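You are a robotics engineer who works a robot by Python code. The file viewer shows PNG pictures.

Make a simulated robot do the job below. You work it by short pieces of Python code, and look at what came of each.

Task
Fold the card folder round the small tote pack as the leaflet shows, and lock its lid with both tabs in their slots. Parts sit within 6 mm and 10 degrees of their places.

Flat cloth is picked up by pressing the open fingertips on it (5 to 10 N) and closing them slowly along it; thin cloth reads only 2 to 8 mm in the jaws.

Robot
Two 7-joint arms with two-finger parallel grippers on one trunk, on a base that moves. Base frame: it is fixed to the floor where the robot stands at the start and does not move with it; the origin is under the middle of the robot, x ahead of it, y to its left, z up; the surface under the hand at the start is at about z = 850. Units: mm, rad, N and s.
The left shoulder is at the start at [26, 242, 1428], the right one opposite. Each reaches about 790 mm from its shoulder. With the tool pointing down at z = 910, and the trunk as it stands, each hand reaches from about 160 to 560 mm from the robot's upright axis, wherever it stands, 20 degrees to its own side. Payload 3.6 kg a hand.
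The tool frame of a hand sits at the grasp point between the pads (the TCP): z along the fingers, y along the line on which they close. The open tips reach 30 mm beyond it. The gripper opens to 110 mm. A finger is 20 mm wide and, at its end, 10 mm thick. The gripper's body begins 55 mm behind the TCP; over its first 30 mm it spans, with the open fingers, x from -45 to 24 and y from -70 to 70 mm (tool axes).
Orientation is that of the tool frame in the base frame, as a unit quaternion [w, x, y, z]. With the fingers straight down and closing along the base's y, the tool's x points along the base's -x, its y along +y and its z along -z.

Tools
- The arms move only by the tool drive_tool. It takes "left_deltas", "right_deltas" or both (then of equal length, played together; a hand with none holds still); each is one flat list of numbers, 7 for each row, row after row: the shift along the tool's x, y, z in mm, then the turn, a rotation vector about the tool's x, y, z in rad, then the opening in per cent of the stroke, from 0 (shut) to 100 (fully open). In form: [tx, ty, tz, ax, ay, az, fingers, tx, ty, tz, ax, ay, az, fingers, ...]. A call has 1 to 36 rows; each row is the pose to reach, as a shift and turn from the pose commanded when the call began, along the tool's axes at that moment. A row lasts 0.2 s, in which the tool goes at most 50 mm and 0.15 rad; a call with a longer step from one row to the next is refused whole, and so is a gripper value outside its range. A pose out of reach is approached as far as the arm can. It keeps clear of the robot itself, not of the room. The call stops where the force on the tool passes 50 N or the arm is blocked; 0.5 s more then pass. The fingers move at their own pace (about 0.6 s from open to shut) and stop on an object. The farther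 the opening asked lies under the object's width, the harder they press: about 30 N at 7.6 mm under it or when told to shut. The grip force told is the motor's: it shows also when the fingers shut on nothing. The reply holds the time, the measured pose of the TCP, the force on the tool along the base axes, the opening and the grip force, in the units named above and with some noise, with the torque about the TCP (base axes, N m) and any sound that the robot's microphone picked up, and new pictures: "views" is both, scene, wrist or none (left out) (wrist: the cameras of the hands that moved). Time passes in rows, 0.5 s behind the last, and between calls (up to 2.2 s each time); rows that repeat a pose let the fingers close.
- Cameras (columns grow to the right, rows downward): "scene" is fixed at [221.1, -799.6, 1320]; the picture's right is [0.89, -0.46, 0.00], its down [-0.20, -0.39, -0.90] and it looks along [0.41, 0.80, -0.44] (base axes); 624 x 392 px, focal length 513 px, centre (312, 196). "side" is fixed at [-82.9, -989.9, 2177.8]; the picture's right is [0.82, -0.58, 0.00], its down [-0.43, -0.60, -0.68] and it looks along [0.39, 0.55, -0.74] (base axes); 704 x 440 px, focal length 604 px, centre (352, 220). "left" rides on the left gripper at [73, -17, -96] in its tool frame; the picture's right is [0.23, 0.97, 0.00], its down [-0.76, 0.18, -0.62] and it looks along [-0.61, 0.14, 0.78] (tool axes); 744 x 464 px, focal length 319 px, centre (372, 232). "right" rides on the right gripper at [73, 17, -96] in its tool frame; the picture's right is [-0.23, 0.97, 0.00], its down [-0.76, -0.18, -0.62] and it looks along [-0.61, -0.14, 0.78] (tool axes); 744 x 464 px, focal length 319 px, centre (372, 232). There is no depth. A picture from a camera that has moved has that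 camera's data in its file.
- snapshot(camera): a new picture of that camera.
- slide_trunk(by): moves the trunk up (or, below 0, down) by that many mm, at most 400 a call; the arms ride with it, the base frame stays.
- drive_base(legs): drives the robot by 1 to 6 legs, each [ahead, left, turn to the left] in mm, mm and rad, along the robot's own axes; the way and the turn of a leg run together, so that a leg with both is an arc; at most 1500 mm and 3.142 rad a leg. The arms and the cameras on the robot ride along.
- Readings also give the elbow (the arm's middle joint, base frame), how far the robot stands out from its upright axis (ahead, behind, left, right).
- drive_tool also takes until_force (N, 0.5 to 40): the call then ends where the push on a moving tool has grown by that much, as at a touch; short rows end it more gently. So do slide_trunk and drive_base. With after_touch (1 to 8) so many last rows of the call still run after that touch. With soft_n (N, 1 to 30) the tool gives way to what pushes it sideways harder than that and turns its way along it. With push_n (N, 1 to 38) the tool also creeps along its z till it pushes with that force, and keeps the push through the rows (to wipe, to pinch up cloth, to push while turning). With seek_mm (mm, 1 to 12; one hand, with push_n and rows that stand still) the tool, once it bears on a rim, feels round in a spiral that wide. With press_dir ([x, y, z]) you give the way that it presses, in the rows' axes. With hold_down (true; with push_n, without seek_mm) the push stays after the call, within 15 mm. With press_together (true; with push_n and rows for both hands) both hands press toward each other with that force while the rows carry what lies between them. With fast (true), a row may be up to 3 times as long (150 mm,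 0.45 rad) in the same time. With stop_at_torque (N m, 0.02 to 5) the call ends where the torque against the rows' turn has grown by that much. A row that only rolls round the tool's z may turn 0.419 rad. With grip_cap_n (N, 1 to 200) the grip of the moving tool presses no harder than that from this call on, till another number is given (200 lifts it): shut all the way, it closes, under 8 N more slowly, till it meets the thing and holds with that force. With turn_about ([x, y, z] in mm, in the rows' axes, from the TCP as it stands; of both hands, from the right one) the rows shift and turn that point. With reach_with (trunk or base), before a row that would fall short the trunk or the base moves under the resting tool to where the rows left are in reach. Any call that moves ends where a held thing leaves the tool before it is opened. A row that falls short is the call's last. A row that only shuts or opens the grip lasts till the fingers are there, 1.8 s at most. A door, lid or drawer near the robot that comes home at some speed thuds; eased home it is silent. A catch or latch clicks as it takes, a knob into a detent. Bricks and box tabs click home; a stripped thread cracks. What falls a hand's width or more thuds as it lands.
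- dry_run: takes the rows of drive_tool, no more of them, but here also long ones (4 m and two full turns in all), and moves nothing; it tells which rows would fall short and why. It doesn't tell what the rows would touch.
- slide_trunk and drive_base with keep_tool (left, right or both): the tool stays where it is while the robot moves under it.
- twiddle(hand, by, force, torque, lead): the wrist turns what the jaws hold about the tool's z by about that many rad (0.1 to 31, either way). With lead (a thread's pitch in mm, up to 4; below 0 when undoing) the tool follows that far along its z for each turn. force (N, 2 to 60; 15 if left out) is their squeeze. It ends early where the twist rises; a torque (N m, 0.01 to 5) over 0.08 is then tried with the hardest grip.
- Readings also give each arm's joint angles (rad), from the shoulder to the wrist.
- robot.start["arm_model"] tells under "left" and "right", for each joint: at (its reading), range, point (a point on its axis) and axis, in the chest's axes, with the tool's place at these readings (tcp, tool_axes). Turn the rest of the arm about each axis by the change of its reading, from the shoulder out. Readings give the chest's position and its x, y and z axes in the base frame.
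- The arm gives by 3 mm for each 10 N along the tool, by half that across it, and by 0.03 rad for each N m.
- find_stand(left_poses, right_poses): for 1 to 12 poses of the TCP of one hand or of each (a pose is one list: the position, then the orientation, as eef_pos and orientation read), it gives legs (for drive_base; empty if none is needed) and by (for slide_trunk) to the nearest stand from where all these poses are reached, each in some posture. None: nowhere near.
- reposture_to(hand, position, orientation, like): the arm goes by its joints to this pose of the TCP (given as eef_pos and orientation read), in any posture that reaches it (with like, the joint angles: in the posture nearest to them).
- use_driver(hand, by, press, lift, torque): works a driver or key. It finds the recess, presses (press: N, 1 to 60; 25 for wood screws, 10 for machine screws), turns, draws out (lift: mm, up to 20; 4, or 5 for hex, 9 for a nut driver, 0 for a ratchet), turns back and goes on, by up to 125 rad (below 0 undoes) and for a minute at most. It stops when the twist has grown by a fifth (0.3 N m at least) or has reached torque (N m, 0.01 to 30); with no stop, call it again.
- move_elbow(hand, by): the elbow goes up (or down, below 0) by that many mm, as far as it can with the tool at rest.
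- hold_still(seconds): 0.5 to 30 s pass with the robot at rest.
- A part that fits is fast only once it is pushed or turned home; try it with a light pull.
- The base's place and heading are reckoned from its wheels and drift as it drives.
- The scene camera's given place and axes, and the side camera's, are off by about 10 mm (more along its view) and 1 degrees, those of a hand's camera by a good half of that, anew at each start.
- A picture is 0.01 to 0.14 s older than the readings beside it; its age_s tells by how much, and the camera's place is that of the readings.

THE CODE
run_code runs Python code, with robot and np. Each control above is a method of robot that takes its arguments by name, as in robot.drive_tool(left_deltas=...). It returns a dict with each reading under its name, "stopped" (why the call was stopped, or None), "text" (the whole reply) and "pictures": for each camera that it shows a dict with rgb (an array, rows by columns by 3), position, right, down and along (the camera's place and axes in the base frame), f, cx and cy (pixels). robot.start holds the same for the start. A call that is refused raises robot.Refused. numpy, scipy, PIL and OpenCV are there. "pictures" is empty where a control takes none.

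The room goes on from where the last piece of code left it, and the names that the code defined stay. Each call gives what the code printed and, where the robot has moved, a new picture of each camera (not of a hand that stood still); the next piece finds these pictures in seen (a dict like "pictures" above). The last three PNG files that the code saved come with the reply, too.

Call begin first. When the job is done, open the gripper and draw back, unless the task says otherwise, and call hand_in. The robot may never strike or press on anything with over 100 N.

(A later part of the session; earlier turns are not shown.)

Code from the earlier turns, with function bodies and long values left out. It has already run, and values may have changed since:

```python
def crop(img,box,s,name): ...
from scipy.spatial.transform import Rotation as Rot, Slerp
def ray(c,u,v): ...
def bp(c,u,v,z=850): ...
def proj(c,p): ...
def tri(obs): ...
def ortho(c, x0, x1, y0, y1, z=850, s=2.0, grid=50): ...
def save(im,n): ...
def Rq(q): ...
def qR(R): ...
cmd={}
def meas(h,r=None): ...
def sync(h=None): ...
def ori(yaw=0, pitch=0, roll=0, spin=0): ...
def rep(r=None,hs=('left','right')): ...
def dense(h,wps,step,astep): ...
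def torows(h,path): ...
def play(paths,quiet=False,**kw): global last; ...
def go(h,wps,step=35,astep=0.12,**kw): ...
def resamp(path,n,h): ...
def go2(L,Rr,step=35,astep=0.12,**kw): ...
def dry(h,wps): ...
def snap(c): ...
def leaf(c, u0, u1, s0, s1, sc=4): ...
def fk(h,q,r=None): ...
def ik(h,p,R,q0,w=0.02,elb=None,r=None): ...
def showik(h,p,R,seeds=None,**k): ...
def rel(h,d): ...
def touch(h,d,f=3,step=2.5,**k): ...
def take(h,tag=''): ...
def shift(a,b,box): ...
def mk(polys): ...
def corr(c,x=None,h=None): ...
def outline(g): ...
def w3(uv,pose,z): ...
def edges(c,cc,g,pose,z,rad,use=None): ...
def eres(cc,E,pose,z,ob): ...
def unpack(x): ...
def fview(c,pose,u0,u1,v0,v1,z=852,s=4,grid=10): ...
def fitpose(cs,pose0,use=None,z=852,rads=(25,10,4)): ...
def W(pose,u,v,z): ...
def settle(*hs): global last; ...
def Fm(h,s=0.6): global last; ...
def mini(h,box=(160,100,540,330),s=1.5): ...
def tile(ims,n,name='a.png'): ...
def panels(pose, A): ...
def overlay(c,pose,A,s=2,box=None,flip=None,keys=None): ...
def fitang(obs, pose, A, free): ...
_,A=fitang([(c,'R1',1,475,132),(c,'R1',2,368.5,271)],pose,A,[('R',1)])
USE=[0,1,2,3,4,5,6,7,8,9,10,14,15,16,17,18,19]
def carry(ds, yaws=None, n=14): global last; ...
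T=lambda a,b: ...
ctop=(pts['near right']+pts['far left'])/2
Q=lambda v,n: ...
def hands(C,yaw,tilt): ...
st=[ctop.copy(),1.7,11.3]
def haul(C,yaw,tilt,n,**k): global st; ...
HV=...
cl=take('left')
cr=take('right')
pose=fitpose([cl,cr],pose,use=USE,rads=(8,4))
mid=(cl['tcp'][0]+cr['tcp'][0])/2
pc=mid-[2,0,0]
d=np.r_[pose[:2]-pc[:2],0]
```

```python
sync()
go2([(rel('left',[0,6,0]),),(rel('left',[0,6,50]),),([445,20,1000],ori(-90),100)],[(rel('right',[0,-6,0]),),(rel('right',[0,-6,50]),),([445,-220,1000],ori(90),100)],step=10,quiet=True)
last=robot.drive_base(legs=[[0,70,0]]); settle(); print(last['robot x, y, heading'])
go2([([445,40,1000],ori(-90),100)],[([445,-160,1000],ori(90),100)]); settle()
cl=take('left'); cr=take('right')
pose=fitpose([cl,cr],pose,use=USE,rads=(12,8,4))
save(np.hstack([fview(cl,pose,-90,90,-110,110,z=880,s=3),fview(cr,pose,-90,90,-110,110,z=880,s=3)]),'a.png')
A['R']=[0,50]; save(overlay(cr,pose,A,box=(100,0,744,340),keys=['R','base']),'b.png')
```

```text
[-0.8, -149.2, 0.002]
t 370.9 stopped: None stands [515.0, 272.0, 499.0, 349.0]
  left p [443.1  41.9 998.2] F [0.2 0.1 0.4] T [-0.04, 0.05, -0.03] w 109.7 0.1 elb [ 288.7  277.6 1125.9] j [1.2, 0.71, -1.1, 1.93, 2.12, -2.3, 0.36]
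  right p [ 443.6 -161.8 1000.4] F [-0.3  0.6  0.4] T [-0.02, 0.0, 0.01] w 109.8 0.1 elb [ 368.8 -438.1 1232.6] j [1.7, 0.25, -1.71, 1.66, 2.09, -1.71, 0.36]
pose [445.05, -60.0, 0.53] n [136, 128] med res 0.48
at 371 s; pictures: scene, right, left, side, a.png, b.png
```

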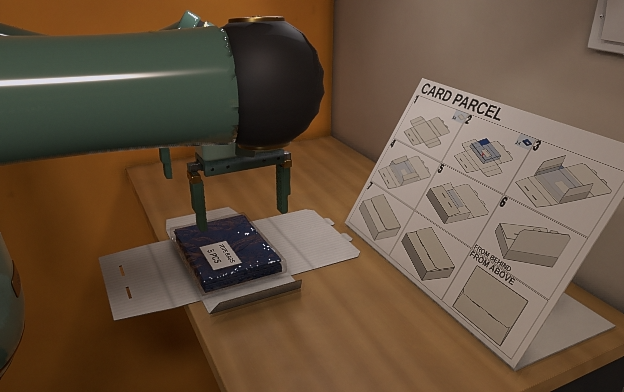

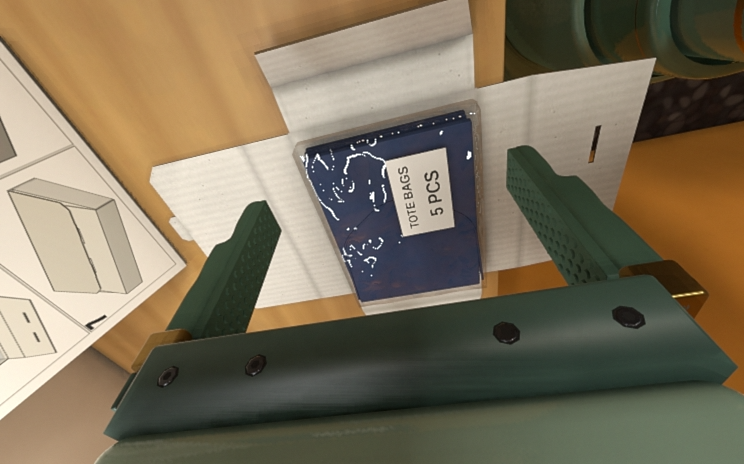

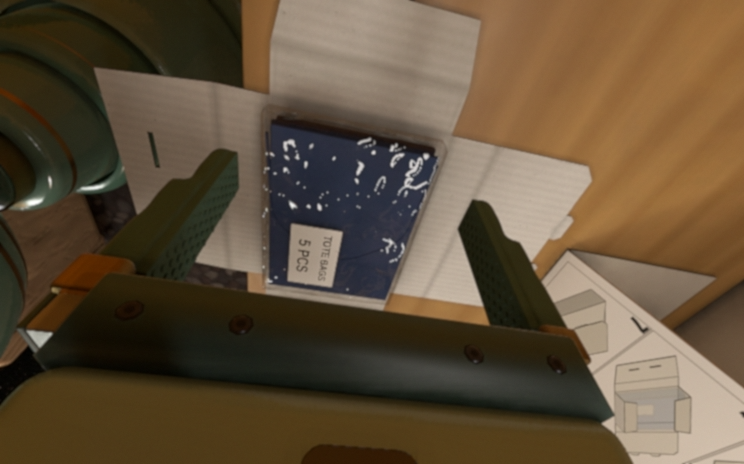

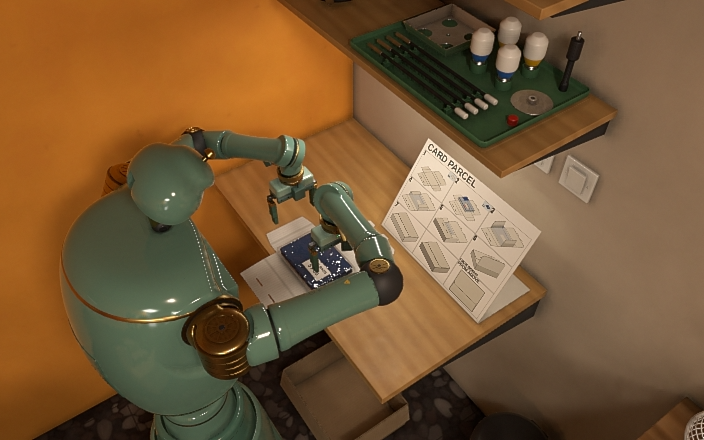

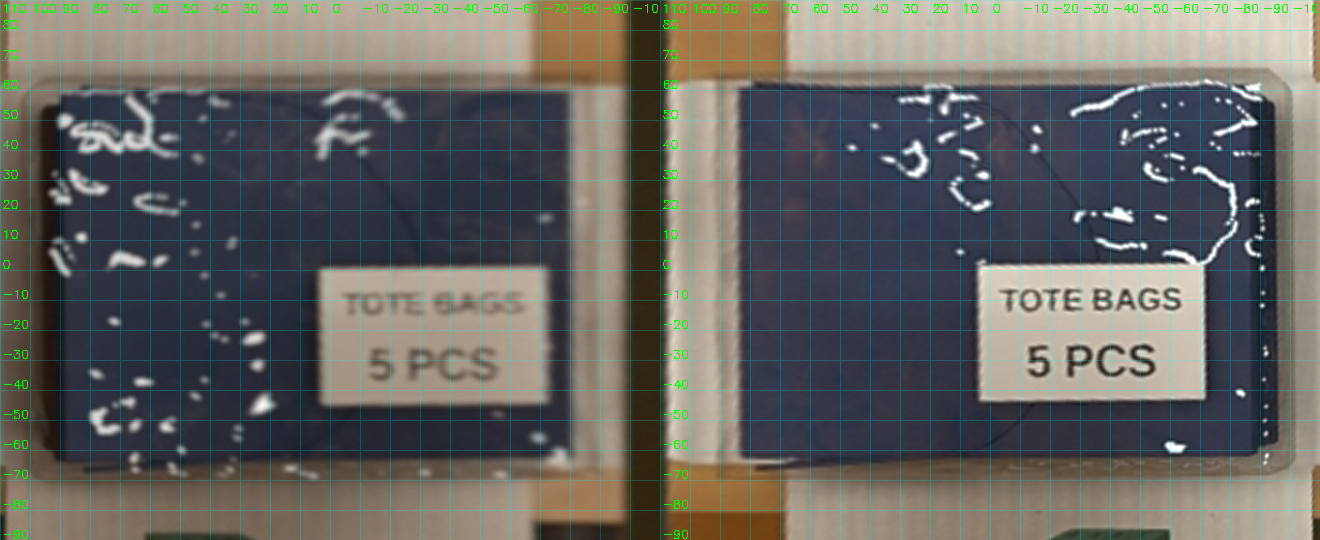

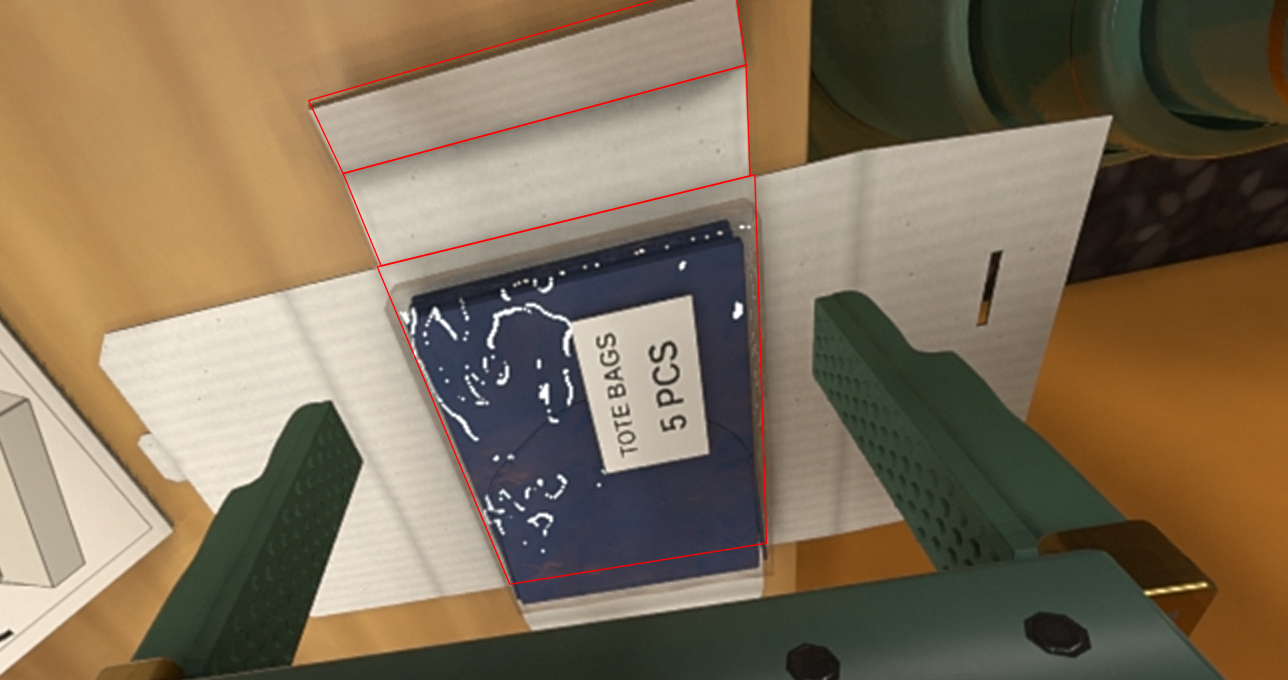

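```python
A['R']=[0,52]
def axes(pose): return W(pose,1,0,0)-W(pose,0,0,0),W(pose,0,1,0)-W(pose,0,0,0)
udir,vdir=axes(pose); ZD=np.array([0,0,1.])
go2([(W(pose,0,196,930),ori(-89.5),0)],[(W(pose,0,-10,930),ori(90.5),80)]); settle()
go2([(W(pose,0,193,887),)],[(W(pose,0,-10,917),)],step=12,quiet=True)
touch('right',[0,0,-15],f=4,step=1.5,quiet=True)
p=cmd['right'][0].copy(); go('right',[(p,)]*8,push_n=22,hold_down=True)
touch('left',[0,0,-12],f=5,step=0.7)
def liftedge(h,d,Rad,angs,Fw=5.5,reach=14,pics=True,k=3.2):
    f0=Fm(h,1.0)
    touch(h,d*reach,f=5,step=0.7)
    ims=[]; a0=0; F=0
    for i in range(3):
        go(h,[(rel(h,d*np.clip((Fw*.8-F)/k,0,1.2)),)],quiet=True); F=-(Fm(h)-f0)@d; print('pre',round(F,1),last[h+'_eef_pos'])
        if F>Fw*.65: break
    for a in np.radians(angs):
        ex=np.clip((Fw-F)/k,-0.5,1.0) if a<0.5 else 0.6
        go(h,[(rel(h,d*(Rad*(np.cos(a0)-np.cos(a))+ex)+ZD*Rad*(np.sin(a)-np.sin(a0))),)],step=1.5,quiet=True); a0=a
        F=-(Fm(h)-f0)@d; print(round(np.degrees(a)),round(F,1),last[h+'_eef_pos'])
        if pics: ims.append(mini(h,s=1))
    if pics: tile(ims,3)
liftedge('left',-vdir,42,[2,5,9,14,20,27,35,44,52])
```

```text
t 372.6 stopped: None stands [504.0, 272.0, 547.0, 299.0]
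  left p [444.3 136.9 930.7] F [ 0.3  0.6 -0.6] T [0.01, -0.01, 0.02] w 0.0 23.8 elb [ 222.8  318.9 1091.5] j [0.88, 0.89, -0.88, 1.88, 1.86, -2.13, -0.04]
  right p [445.  -69.8 929. ] F [ 0.4  0.9 -0.3] T [0.0, -0.02, -0.01] w 88.1 0.1 elb [ 362.6 -338.4 1178.3] j [1.53, -0.08, -1.75, 1.28, 1.97, -1.65, 0.3]
resync right miss [0.2 0.1 0.1] 0.005
t 378.0 stopped: None stands [505.0, 272.0, 535.0, 300.0]
  right p [446.6 -67.7 910. ] F [ 2.  -3.  22.6] T [0.08, 0.13, 0.01] w 88.1 0.1 elb [ 359.3 -335.2 1162.9] j [1.48, -0.09, -1.75, 1.24, 1.92, -1.62, 0.27]
resync left miss [ 0.9  1.9 -6. ] 0.002
t 381.3 stopped: stopped in row 14 (left hand): the force on the tool changed by as much as was asked; the commanded pose now lies on the row's line, as far along as the tool got stands [505.0, 272.0, 533.0, 300.0]
  left p [442.4 131.1 881. ] F [ 0.3 -0.5 -0.1] T [0.0, -0.02, 0.01] w 0.0 23.4 elb [ 208.6  305.9 1060.8] j [0.76, 0.82, -0.86, 1.81, 1.67, -2.03, -0.15]
resync left miss [ 0.6 -8.3 -0.4] 0.008
t 385.1 stopped: stopped in row 11 (left hand): the force on the tool changed by as much as was asked; the commanded pose now lies on the row's line, as far along as the tool got stands [505.0, 272.0, 531.0, 300.0]
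  left p [441.9 125.4 881.4] F [-0.2  1.2  0.3] T [0.03, -0.01, -0.01] w 0.0 23.2 elb [ 212.6  302.7 1061.3] j [0.77, 0.81, -0.87, 1.81, 1.67, -2.05, -0.12]
pre 3.9 [442.2, 125.4, 881.5]
2 4.6 [442.8, 124.9, 882.2]
5 0.3 [443.6, 124.3, 884.2]
9 0.3 [442.4, 124.1, 886.4]
14 0.5 [443.1, 121.1, 890.5]
20 0.1 [442.9, 119.9, 894.8]
27 -1.1 [444.0, 117.0, 899.0]
35 0.3 [441.3, 112.9, 904.8]
44 0.2 [444.6, 107.5, 908.6]
52 -0.3 [442.4, 103.0, 912.6]
at 402 s; pictures: scene, right, left, side, a.png
```

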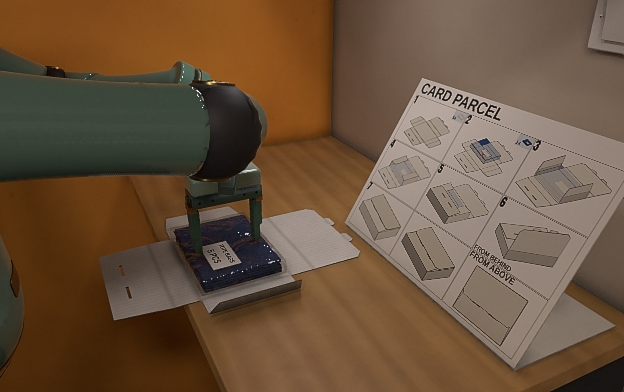

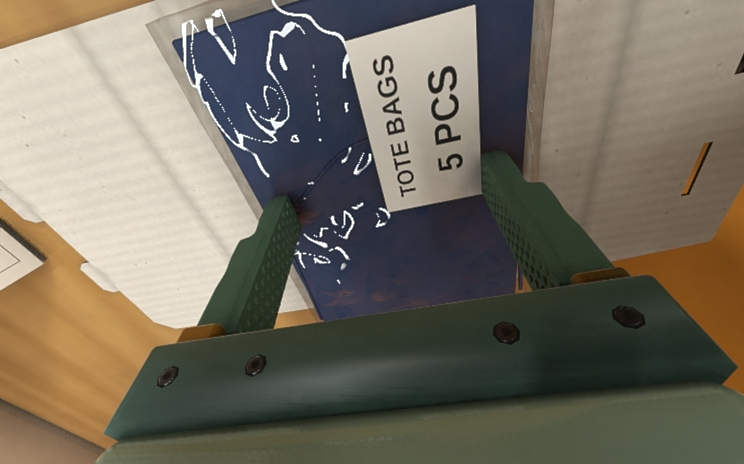

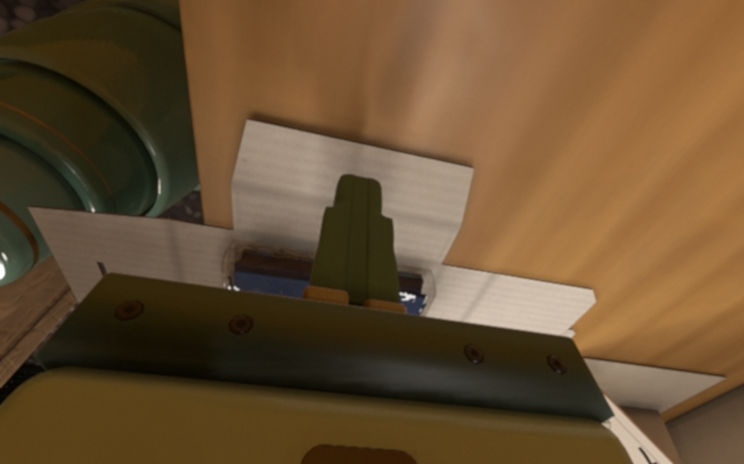

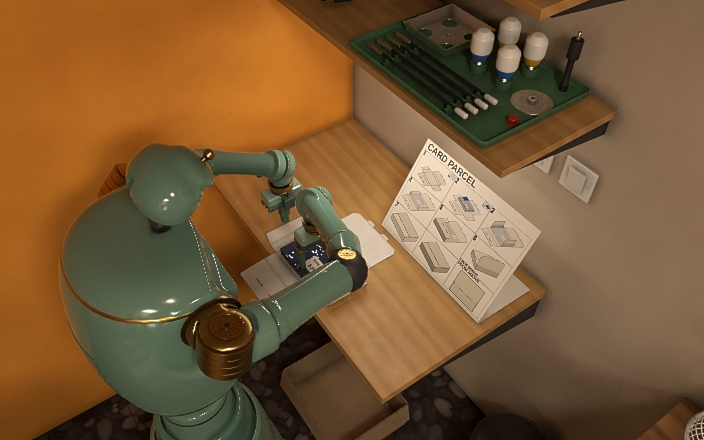

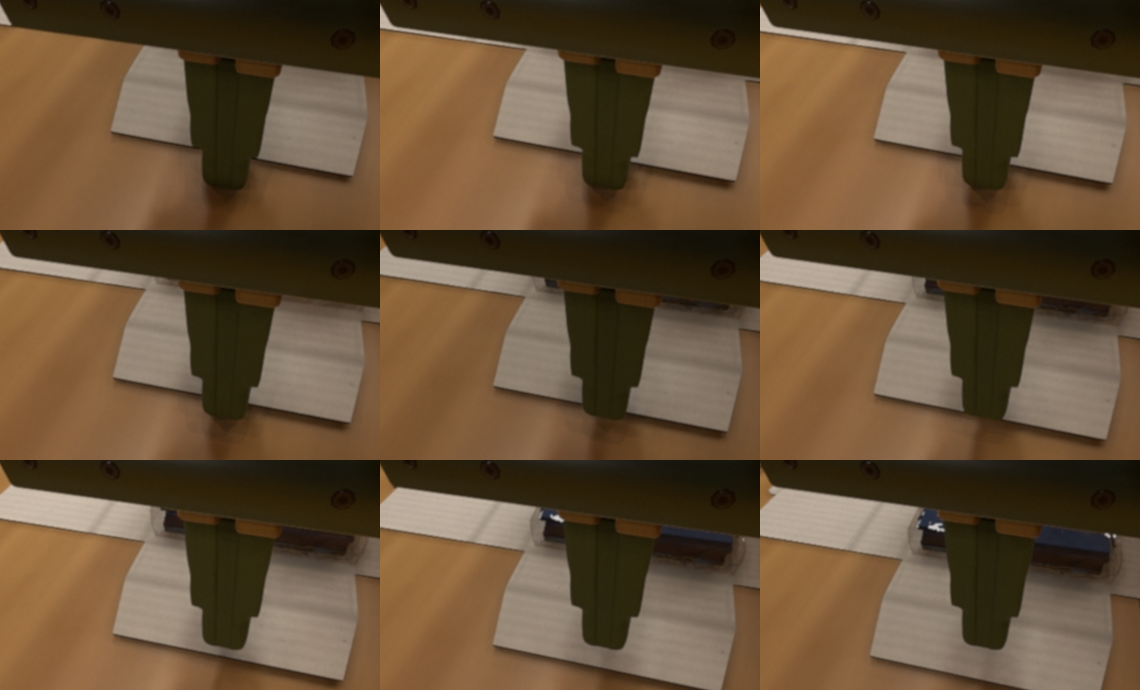

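```python
def seat(h,f0,Fz=1.5):
    for i in range(8):
        F=Fm(h)-f0
        if F[2]>Fz: break
        go(h,[(rel(h,[0,0,-0.6]),)],quiet=True)
    print('seated',F,last[h+'_eef_pos']); return F
def liftedge(h,d,Rad,angs,f0,Fw=5.5,pics=True,k=3.2,n=14,box=(160,100,540,330)):
    ims=[]; a0=0
    for i in range(n):
        go(h,[(rel(h,d*0.9),)],quiet=True); Fv=Fm(h)-f0; F=-Fv@d
        if F>Fw*.8+0.4*max(Fv[2],0): break
    print('pre',i,Fv,last[h+'_eef_pos'])
    for a in np.radians(angs):
        ex=np.clip((Fw-F)/k,-0.3,1.0) if a<0.5 else 0.6
        go(h,[(rel(h,d*(Rad*(np.cos(a0)-np.cos(a))+ex)+ZD*Rad*(np.sin(a)-np.sin(a0))),)],step=1.5,quiet=True); a0=a
        Fv=Fm(h)-f0; F=-Fv@d; print(round(np.degrees(a)),Fv,last[h+'_eef_pos'])
        if pics: ims.append(mini(h,box=box,s=1))
        if F<1.0 and a<0.45: print('lost'); break
    if pics: tile(ims,3)
go('left',[(W(pose,0,192,905),),(W(pose,0,192,885),)],step=12,quiet=True); settle('left'); f0=Fm('left',1.5)
touch('left',[0,0,-12],f=5,step=0.7,quiet=True); seat('left',f0)
liftedge('left',-vdir,42,[2,5,9,14,20,27,35,44,52],f0)
```

```text
seated [1.8 1.1 2.6] [445.2, 133.3, 878.8]
pre 11 [-1.8  7.6  3.9] [445.7, 125.4, 879.9]
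2 [-0.4  5.9  0.4] [445.6, 125.4, 880.0]
5 [1.3 5.3 0.5] [444.1, 124.7, 882.5]
9 [-2.1  6.7  0.2] [444.4, 125.3, 884.2]
14 [-0.4  6.8  0.9] [443.5, 125.3, 887.9]
20 [-0.1  7.3  1.7] [443.8, 124.1, 893.3]
27 [0.2 7.1 1.6] [444.8, 122.5, 898.9]
35 [-1.7  6.   2.8] [444.7, 116.9, 905.7]
44 [0.7 3.7 1.5] [443.4, 110.2, 908.2]
52 [-0.2  1.6  2. ] [445.5, 105.3, 911.5]
at 436 s; pictures: scene, left, side, a.png
```

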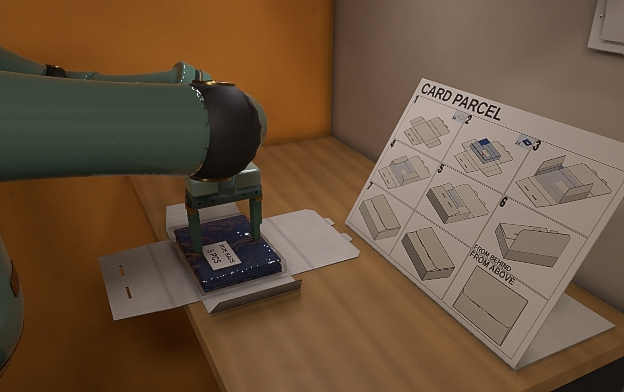

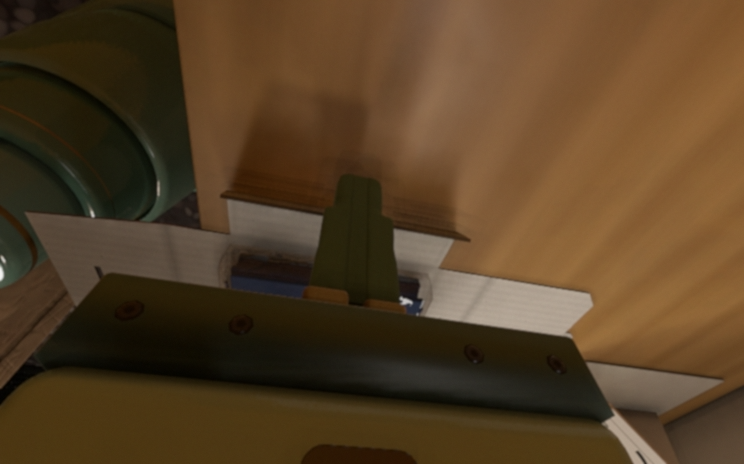

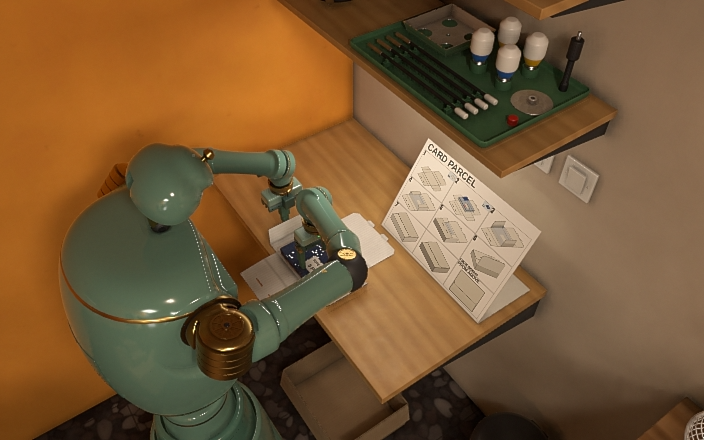

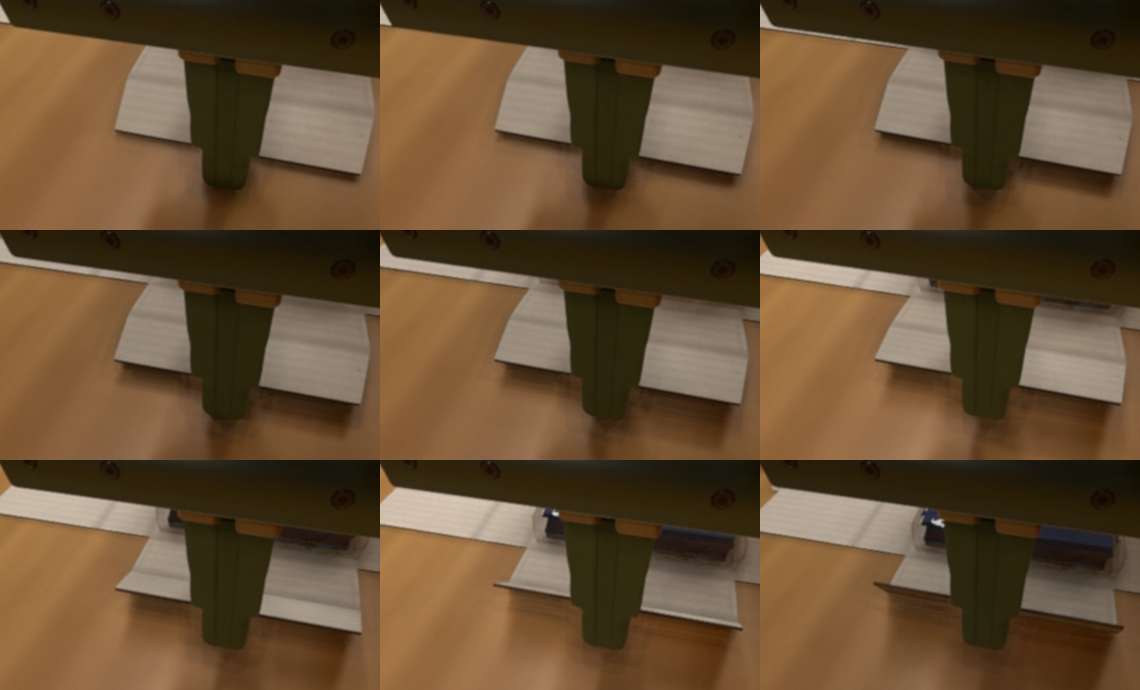

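```python
go('left',[(rel('left',-vdir*11+[0,0,-3]),)],step=2)
go('left',[(rel('left',vdir*25),),(rel('left',vdir*25+[0,0,30]),),([470,60,980],ori(-60),0)],step=10,quiet=True)
sync('right'); go('right',[(rel('right',[0,0,30]),)],quiet=True)
last=robot.slide_trunk(by=-90,keep_tool='both'); settle(); rep(); print(last['chest position'],last['chest axes'])
dry('left',[(W(pose,222,66,930),ori(0,4)),(W(pose,222,66,880),ori(0,4))])
dry('left',[(W(pose,222,66,930),ori(0,0)),(W(pose,222,66,880),ori(0,0))])
```

```text
t 437.4 stopped: None stands [505.0, 272.0, 521.0, 300.0]
  left p [445.5  95.2 909.3] F [0.  1.9 2.1] T [0.01, -0.02, 0.0] w 0.0 23.2 elb [ 236.1  291.5 1071.5] j [0.88, 0.78, -0.95, 1.85, 1.78, -2.12, 0.01]
t 443.7 stopped: None stands [532.0, 272.0, 518.0, 297.0]
  left p [471.1  59.2 979.9] F [-0.5 -0.1  0. ] T [-0.03, 0.0, 0.03] w 0.0 23.0 elb [ 319.6  295.5 1090.4] j [1.52, 0.79, -1.16, 1.95, 2.37, -2.35, 0.93]
  right p [445.6 -67.8 930.4] F [ 0.2 -0.1  0.6] T [0.0, 0.0, -0.02] w 88.1 0.0 elb [ 398.8 -349.9 1147. ] j [1.8, -0.04, -1.67, 1.48, 2.17, -1.79, 0.48]
[68.6, -149.8, 1142.2] [[0.9818, 0.0022, -0.19], [-0.0023, 1.0, -0.0002], [0.19, 0.0006, 0.9818]]
every row is in reach
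every row is in reach
at 444 s; pictures: scene, right, left, side
```

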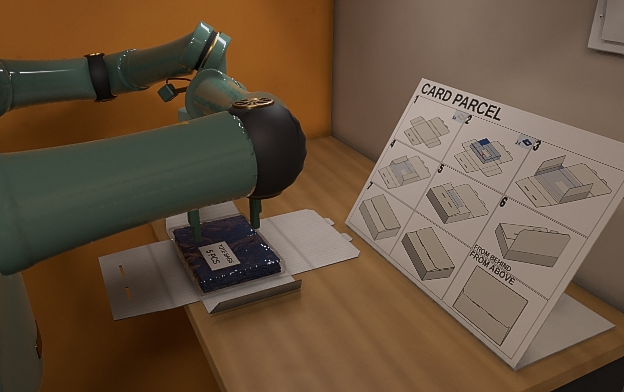

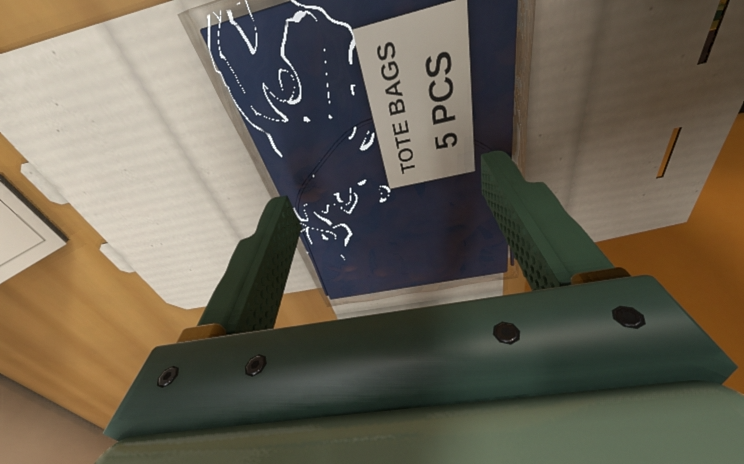

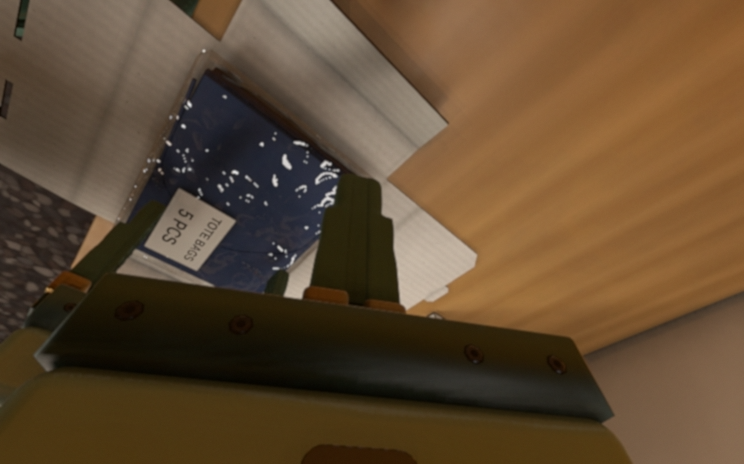

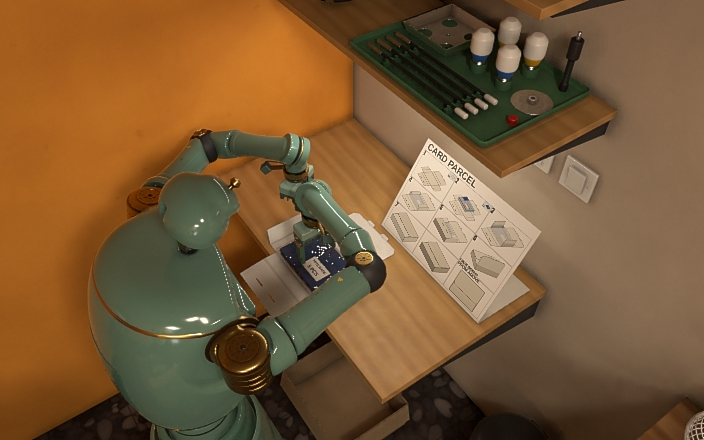

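```python
go('right',[(W(pose,0,10,925),ori(90.5),80),(W(pose,0,10,916),)],step=12,quiet=True)
touch('right',[0,0,-15],f=4,step=1.5,quiet=True)
p=cmd['right'][0].copy(); go('right',[(p,)]*8,push_n=27,hold_down=True)
go('left',[([580,50,960],ori(0),0),(W(pose,224,67,930),ori(0.5)),(W(pose,224,67,895),)],step=20); settle('left')
go('left',[(W(pose,224,67,885),ori(0.5))],step=5); settle('left'); f0=Fm('left',1.5)
touch('left',[0,0,-12],f=5,step=0.7,quiet=True); seat('left',f0)
```

```text
resync right miss [0.2 0.1 0.1] 0.003
t 448.1 stopped: None stands [531.0, 272.0, 517.0, 300.0]
  right p [445.4 -51.6 910.5] F [ 1.3 -3.4 27.2] T [-0.09, 0.24, 0.06] w 87.8 0.0 elb [ 397.  -334.9 1131.1] j [1.74, -0.09, -1.68, 1.4, 2.12, -1.76, 0.46]
t 452.1 stopped: None stands [725.0, 272.0, 332.0, 301.0]
  left p [667.4   8.  896.8] F [-0.2  0.5 -0.4] T [0.0, -0.02, 0.01] w 0.0 23.1 elb [ 396.1  109.1 1091. ] j [1.58, 0.15, -1.25, 0.63, 1.86, -1.93, 1.08]
t 453.5 stopped: None stands [726.0, 272.0, 327.0, 301.0]
  left p [669.1   9.4 885. ] F [ 0.1 -0.4 -0.6] T [0.01, -0.02, -0.02] w 0.0 23.2 elb [ 396.2  105.3 1085.6] j [1.56, 0.13, -1.25, 0.6, 1.83, -1.9, 1.05]
seated [-2.4 -0.8  3.7] [667.4, 9.6, 880.3]
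at 461 s; pictures: scene, right, left, side
```

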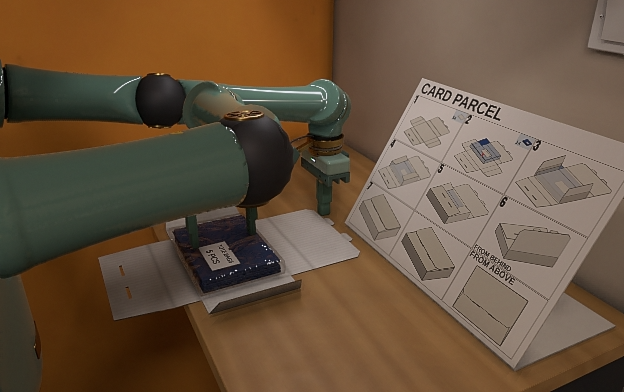

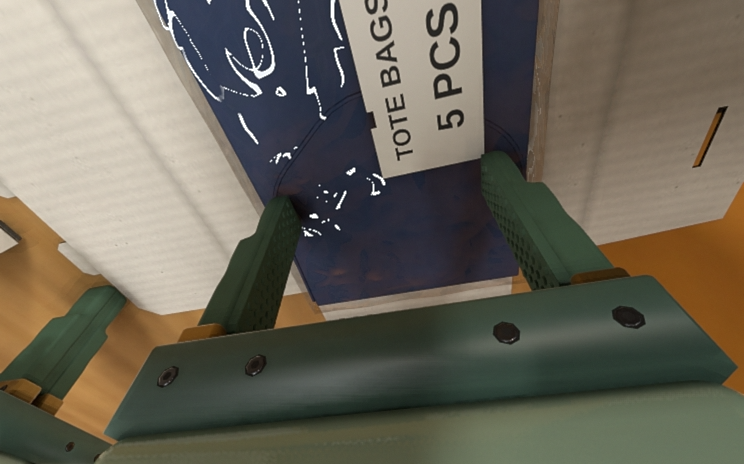

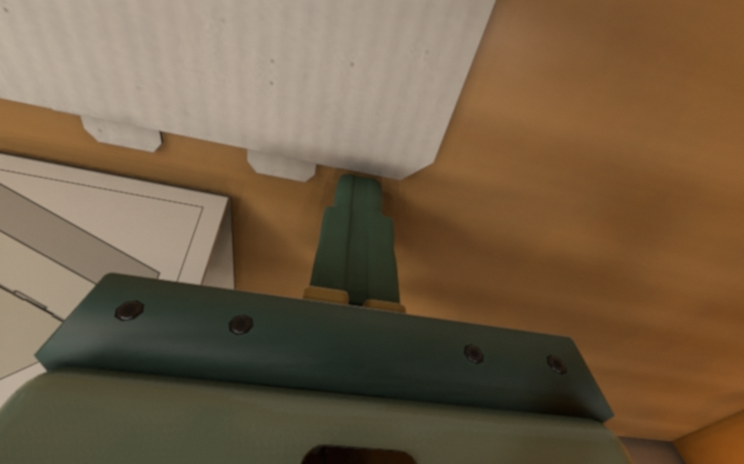

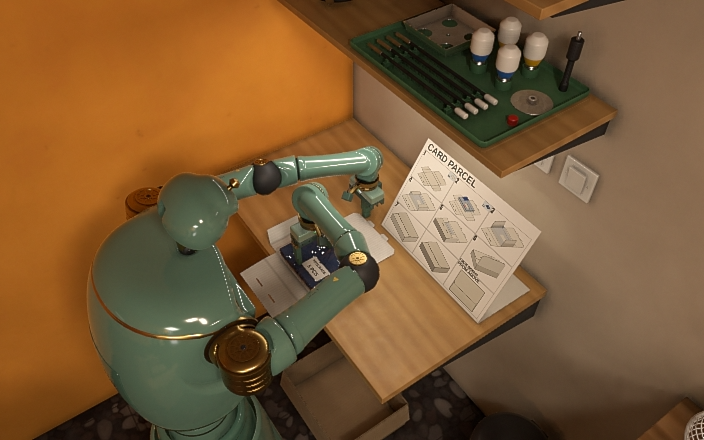

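```python
liftedge('left',-udir,94.6,[1,2.3,4,6.5,10,14,19,24,30,36,42,48,54],f0,Fw=5,box=(200,180,680,420))
```

```text
pre 5 [ 5.6 -0.3  1. ] [664.9, 10.6, 880.1]
1 [7.  0.5 0.2] [663.5, 10.0, 881.0]
2 [7.3 1.6 0.4] [664.5, 9.3, 882.9]
4 [6.6 0.8 0.2] [665.3, 10.6, 883.4]
6 [ 5.8 -0.9  0.6] [664.5, 11.0, 887.0]
10 [ 0.5 -0.6  0.4] [663.5, 11.0, 894.1]
lost
at 474 s; pictures: scene, left, side, a.png
```

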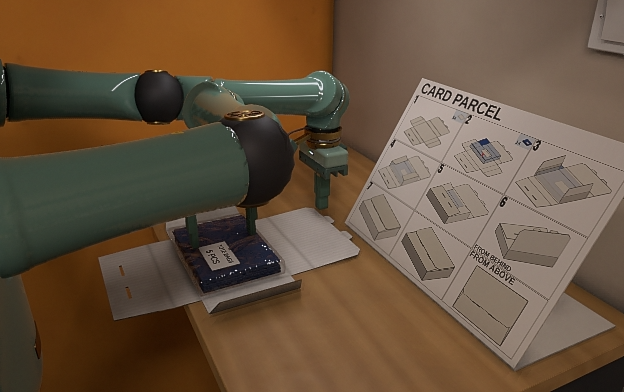

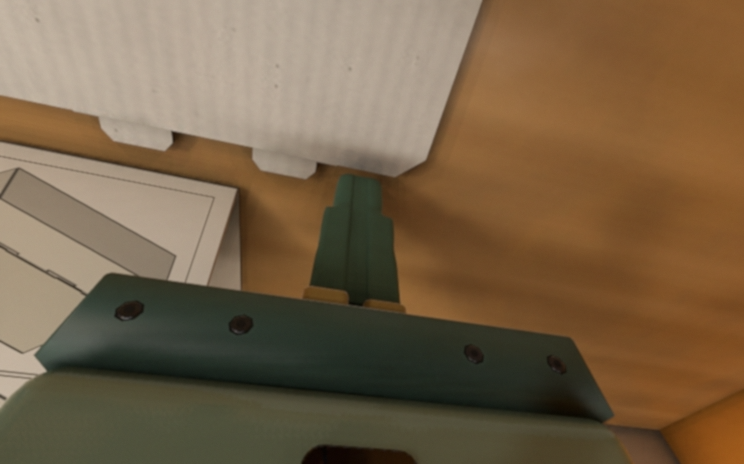

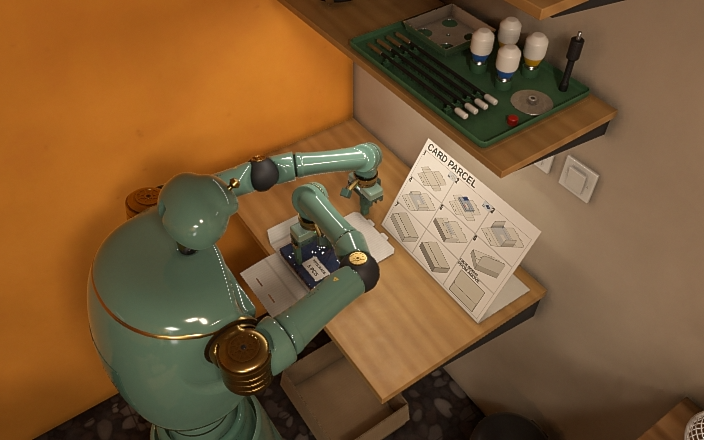

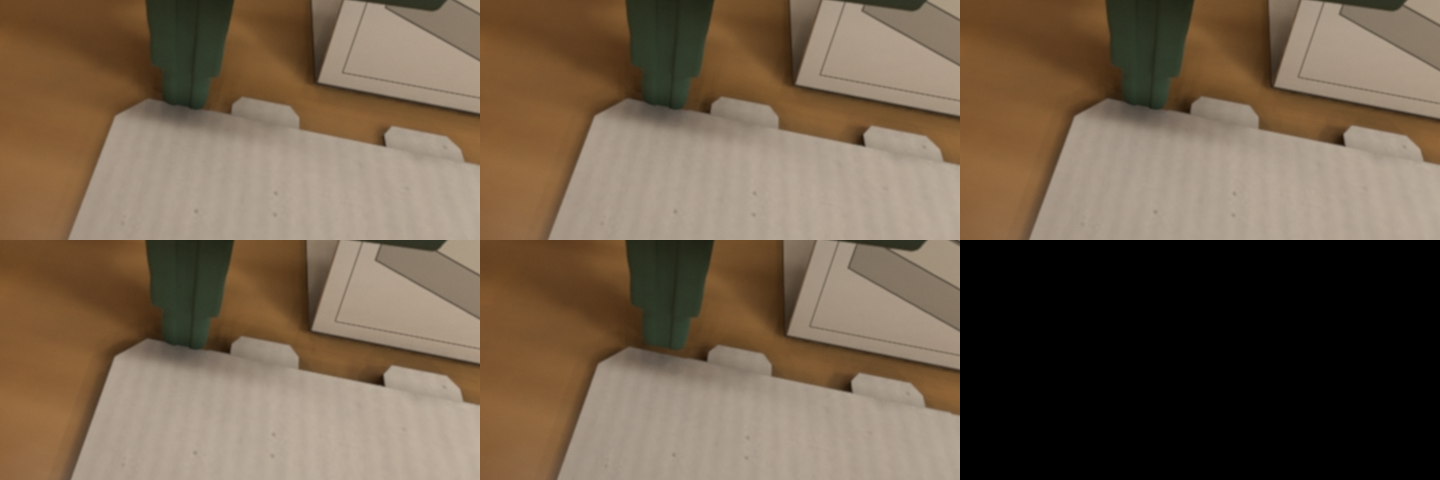

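```python
go('left',[(W(pose,224,67,895),),(W(pose,224,67,885),)],step=5,quiet=True); settle('left'); f0=Fm('left',1.0)
touch('left',[0,0,-12],f=5,step=0.7,quiet=True); seat('left',f0,2.5)
for i in range(10):
    go('left',[(rel('left',-udir*1.0),)],quiet=True); Fv=Fm('left')-f0
    if Fv@udir>5+0.4*max(Fv[2],0): break
print(i,Fv,last['left_eef_pos'])
p=cmd['left'][0].copy()
zs=[0,0.5,1.5,3,5,7,9,11,13,15,17,19,21,23,25,27,29,31,33,35,37,39]
go('left',[(p+[0,0,z]-udir*0.6*(94.6-np.sqrt(94.6**2-z*z)),) for z in zs],push_n=8,press_dir=[1,0,0])
```

```text
seated [0.1 1.2 3.3] [668.2, 9.5, 880.0]
6 [7.9 0.1 0.7] [663.7, 7.9, 879.5]
resync left miss [-0.4  2.1 -1.7] 0.006
t 492.3 stopped: None stands [713.0, 272.0, 354.0, 301.0]
  left p [656.8   7.4 920.7] F [ 3.4 -0.8  0. ] T [-0.03, -0.12, 0.01] w 0.0 23.3 elb [ 395.3  127.1 1096.1] j [1.58, 0.21, -1.23, 0.78, 1.91, -2.03, 1.21]
at 492 s; pictures: scene, left, side
```

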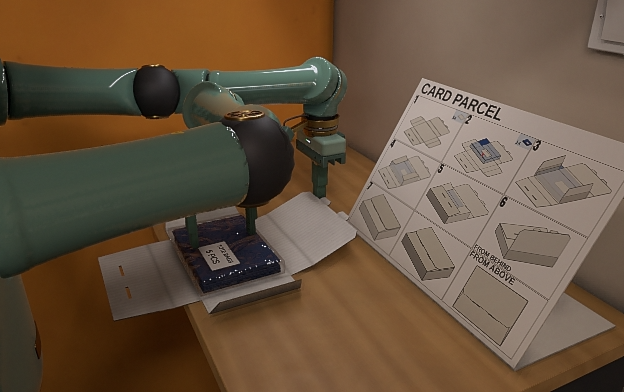

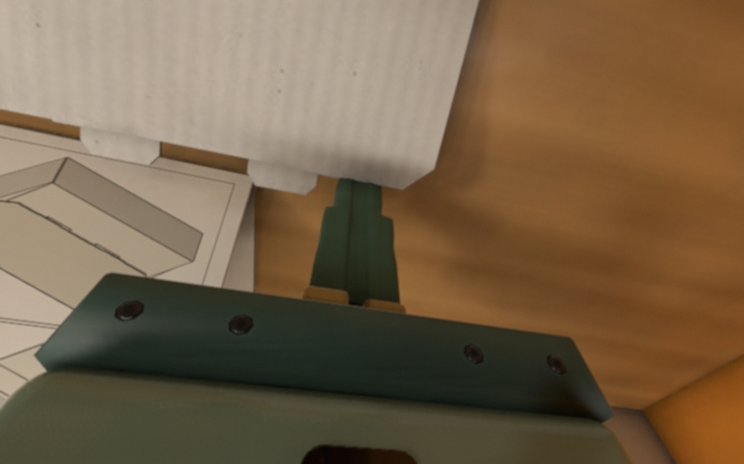

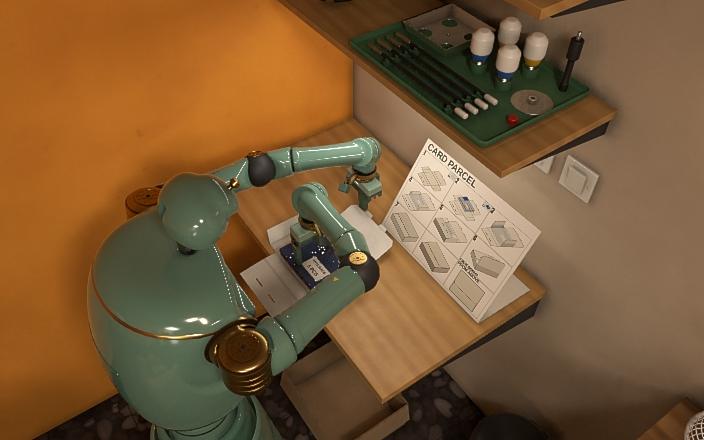

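```python
p=cmd['left'][0].copy(); a0=np.radians(25.5)
path=[(p-udir*(94.6*(np.cos(a0)-np.cos(a))+1.5+4*(a-a0))+ZD*0.8*94.6*(np.sin(a)-np.sin(a0)),) for a in np.radians(np.linspace(26,56,16))]
go('left',path)
cB=take('left')
go('left',[(rel('left',udir*15),),(rel('left',udir*32+[0,0,-10]),),(rel('left',udir*32+[0,45,-10]),),([600,90,990],)],step=6,quiet=True); settle('left')
cl=take('left'); pose=fitpose([cl],pose,use=[4,5,6,0],rads=(6,3)) if False else pose
A['B']=[0,30,0]; A['L']=[0,48]; save(overlay(cl,pose,A,box=(0,0,600,340),keys=['B','L']),'a.png')
```

```text
t 495.8 stopped: None stands [671.0, 272.0, 399.0, 301.0]
  left p [618.9   6.6 950.7] F [ 2.1 -0.3  0.9] T [-0.03, -0.01, 0.03] w 0.0 23.7 elb [ 385.6  175.9 1101.5] j [1.6, 0.35, -1.26, 1.12, 2.07, -2.15, 1.47]
at 503 s; pictures: scene, left, side, a.png
```

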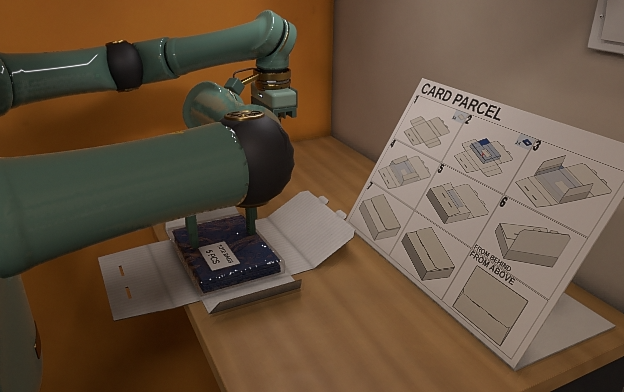

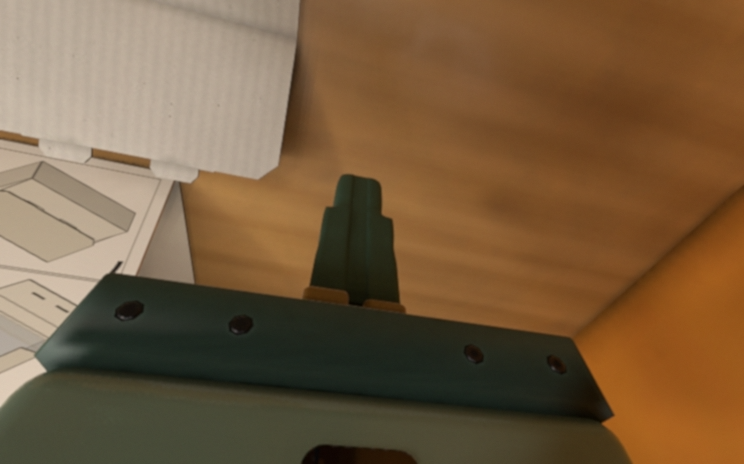

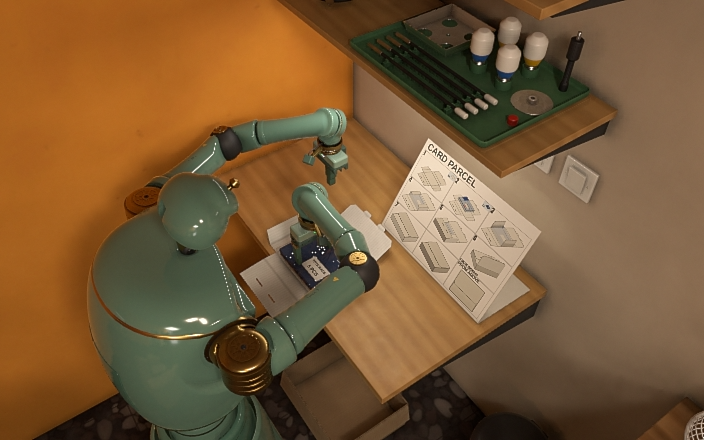

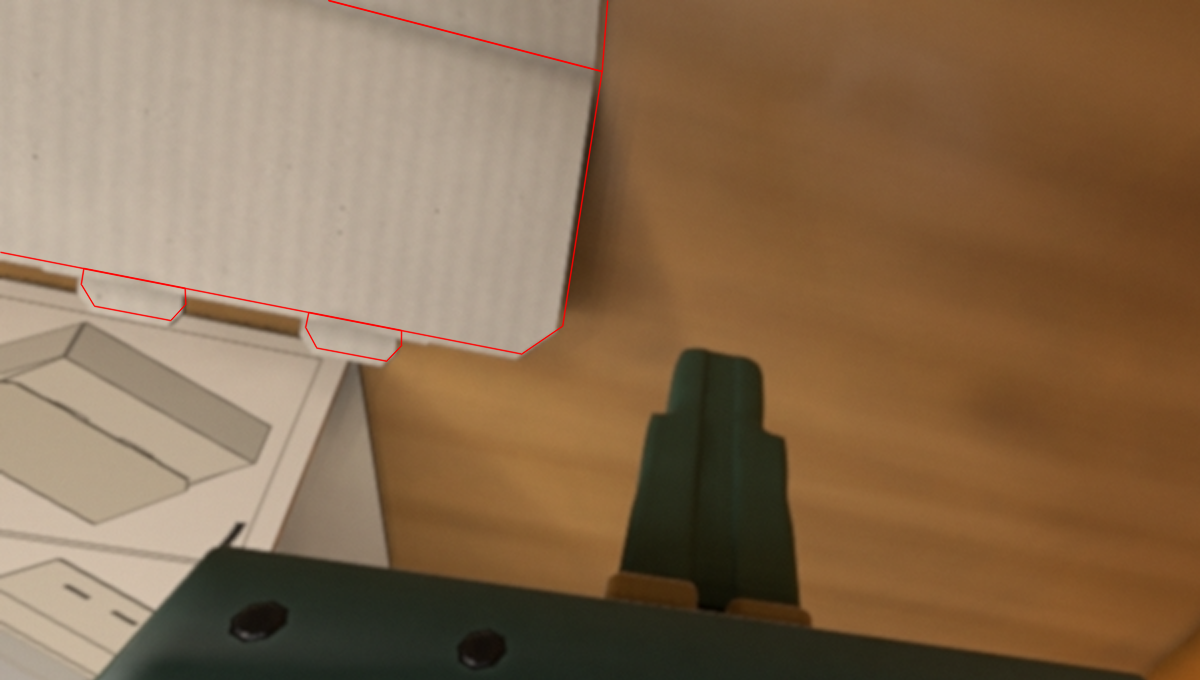

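```python
A['B']=[0,31,0]
sync('right'); go('right',[(rel('right',[0,0,30]),),([445,-110,1000],ori(90),100)],step=20,quiet=True)
go('left',[([470,80,1000],ori(-90),100)],quiet=True)
last=robot.drive_base(legs=[[0,-55,0]]); settle(); print(last['robot x, y, heading']); rep()
cl=take('left'); cr=take('right')
USE=[0,4,5,6,7,10,14,15,16,17]
pose=fitpose([cl,cr],pose,use=USE,rads=(12,8,4)); udir,vdir=axes(pose)
save(np.vstack([overlay(cl,pose,A,s=1.6,box=(0,0,744,330)),overlay(cr,pose,A,s=1.6,box=(0,0,744,330))]),'a.png')
```

```text
[-0.7, -206.7, 0.002]
t 510.4 stopped: None stands [542.0, 272.0, 528.0, 308.0]
  left p [471.2  24.4 999.4] F [-0.3 -0.3 -0.3] T [0.0, -0.02, 0.02] w 110.0 0.0 elb [ 310.6  251.9 1103.1] j [1.55, 0.83, -1.13, 1.94, 2.45, -2.41, 0.41]
  right p [ 445.2 -164.9  989.1] F [ 0.6 -0.1  0.7] T [0.02, -0.04, 0.01] w 109.9 0.0 elb [ 394.2 -448.7 1188.1] j [1.92, 0.11, -1.63, 1.61, 2.32, -1.85, 0.51]
pose [444.47, -58.01, 0.93] n [83, 71] med res 0.78
at 510 s; pictures: scene, right, left, side, a.png
```

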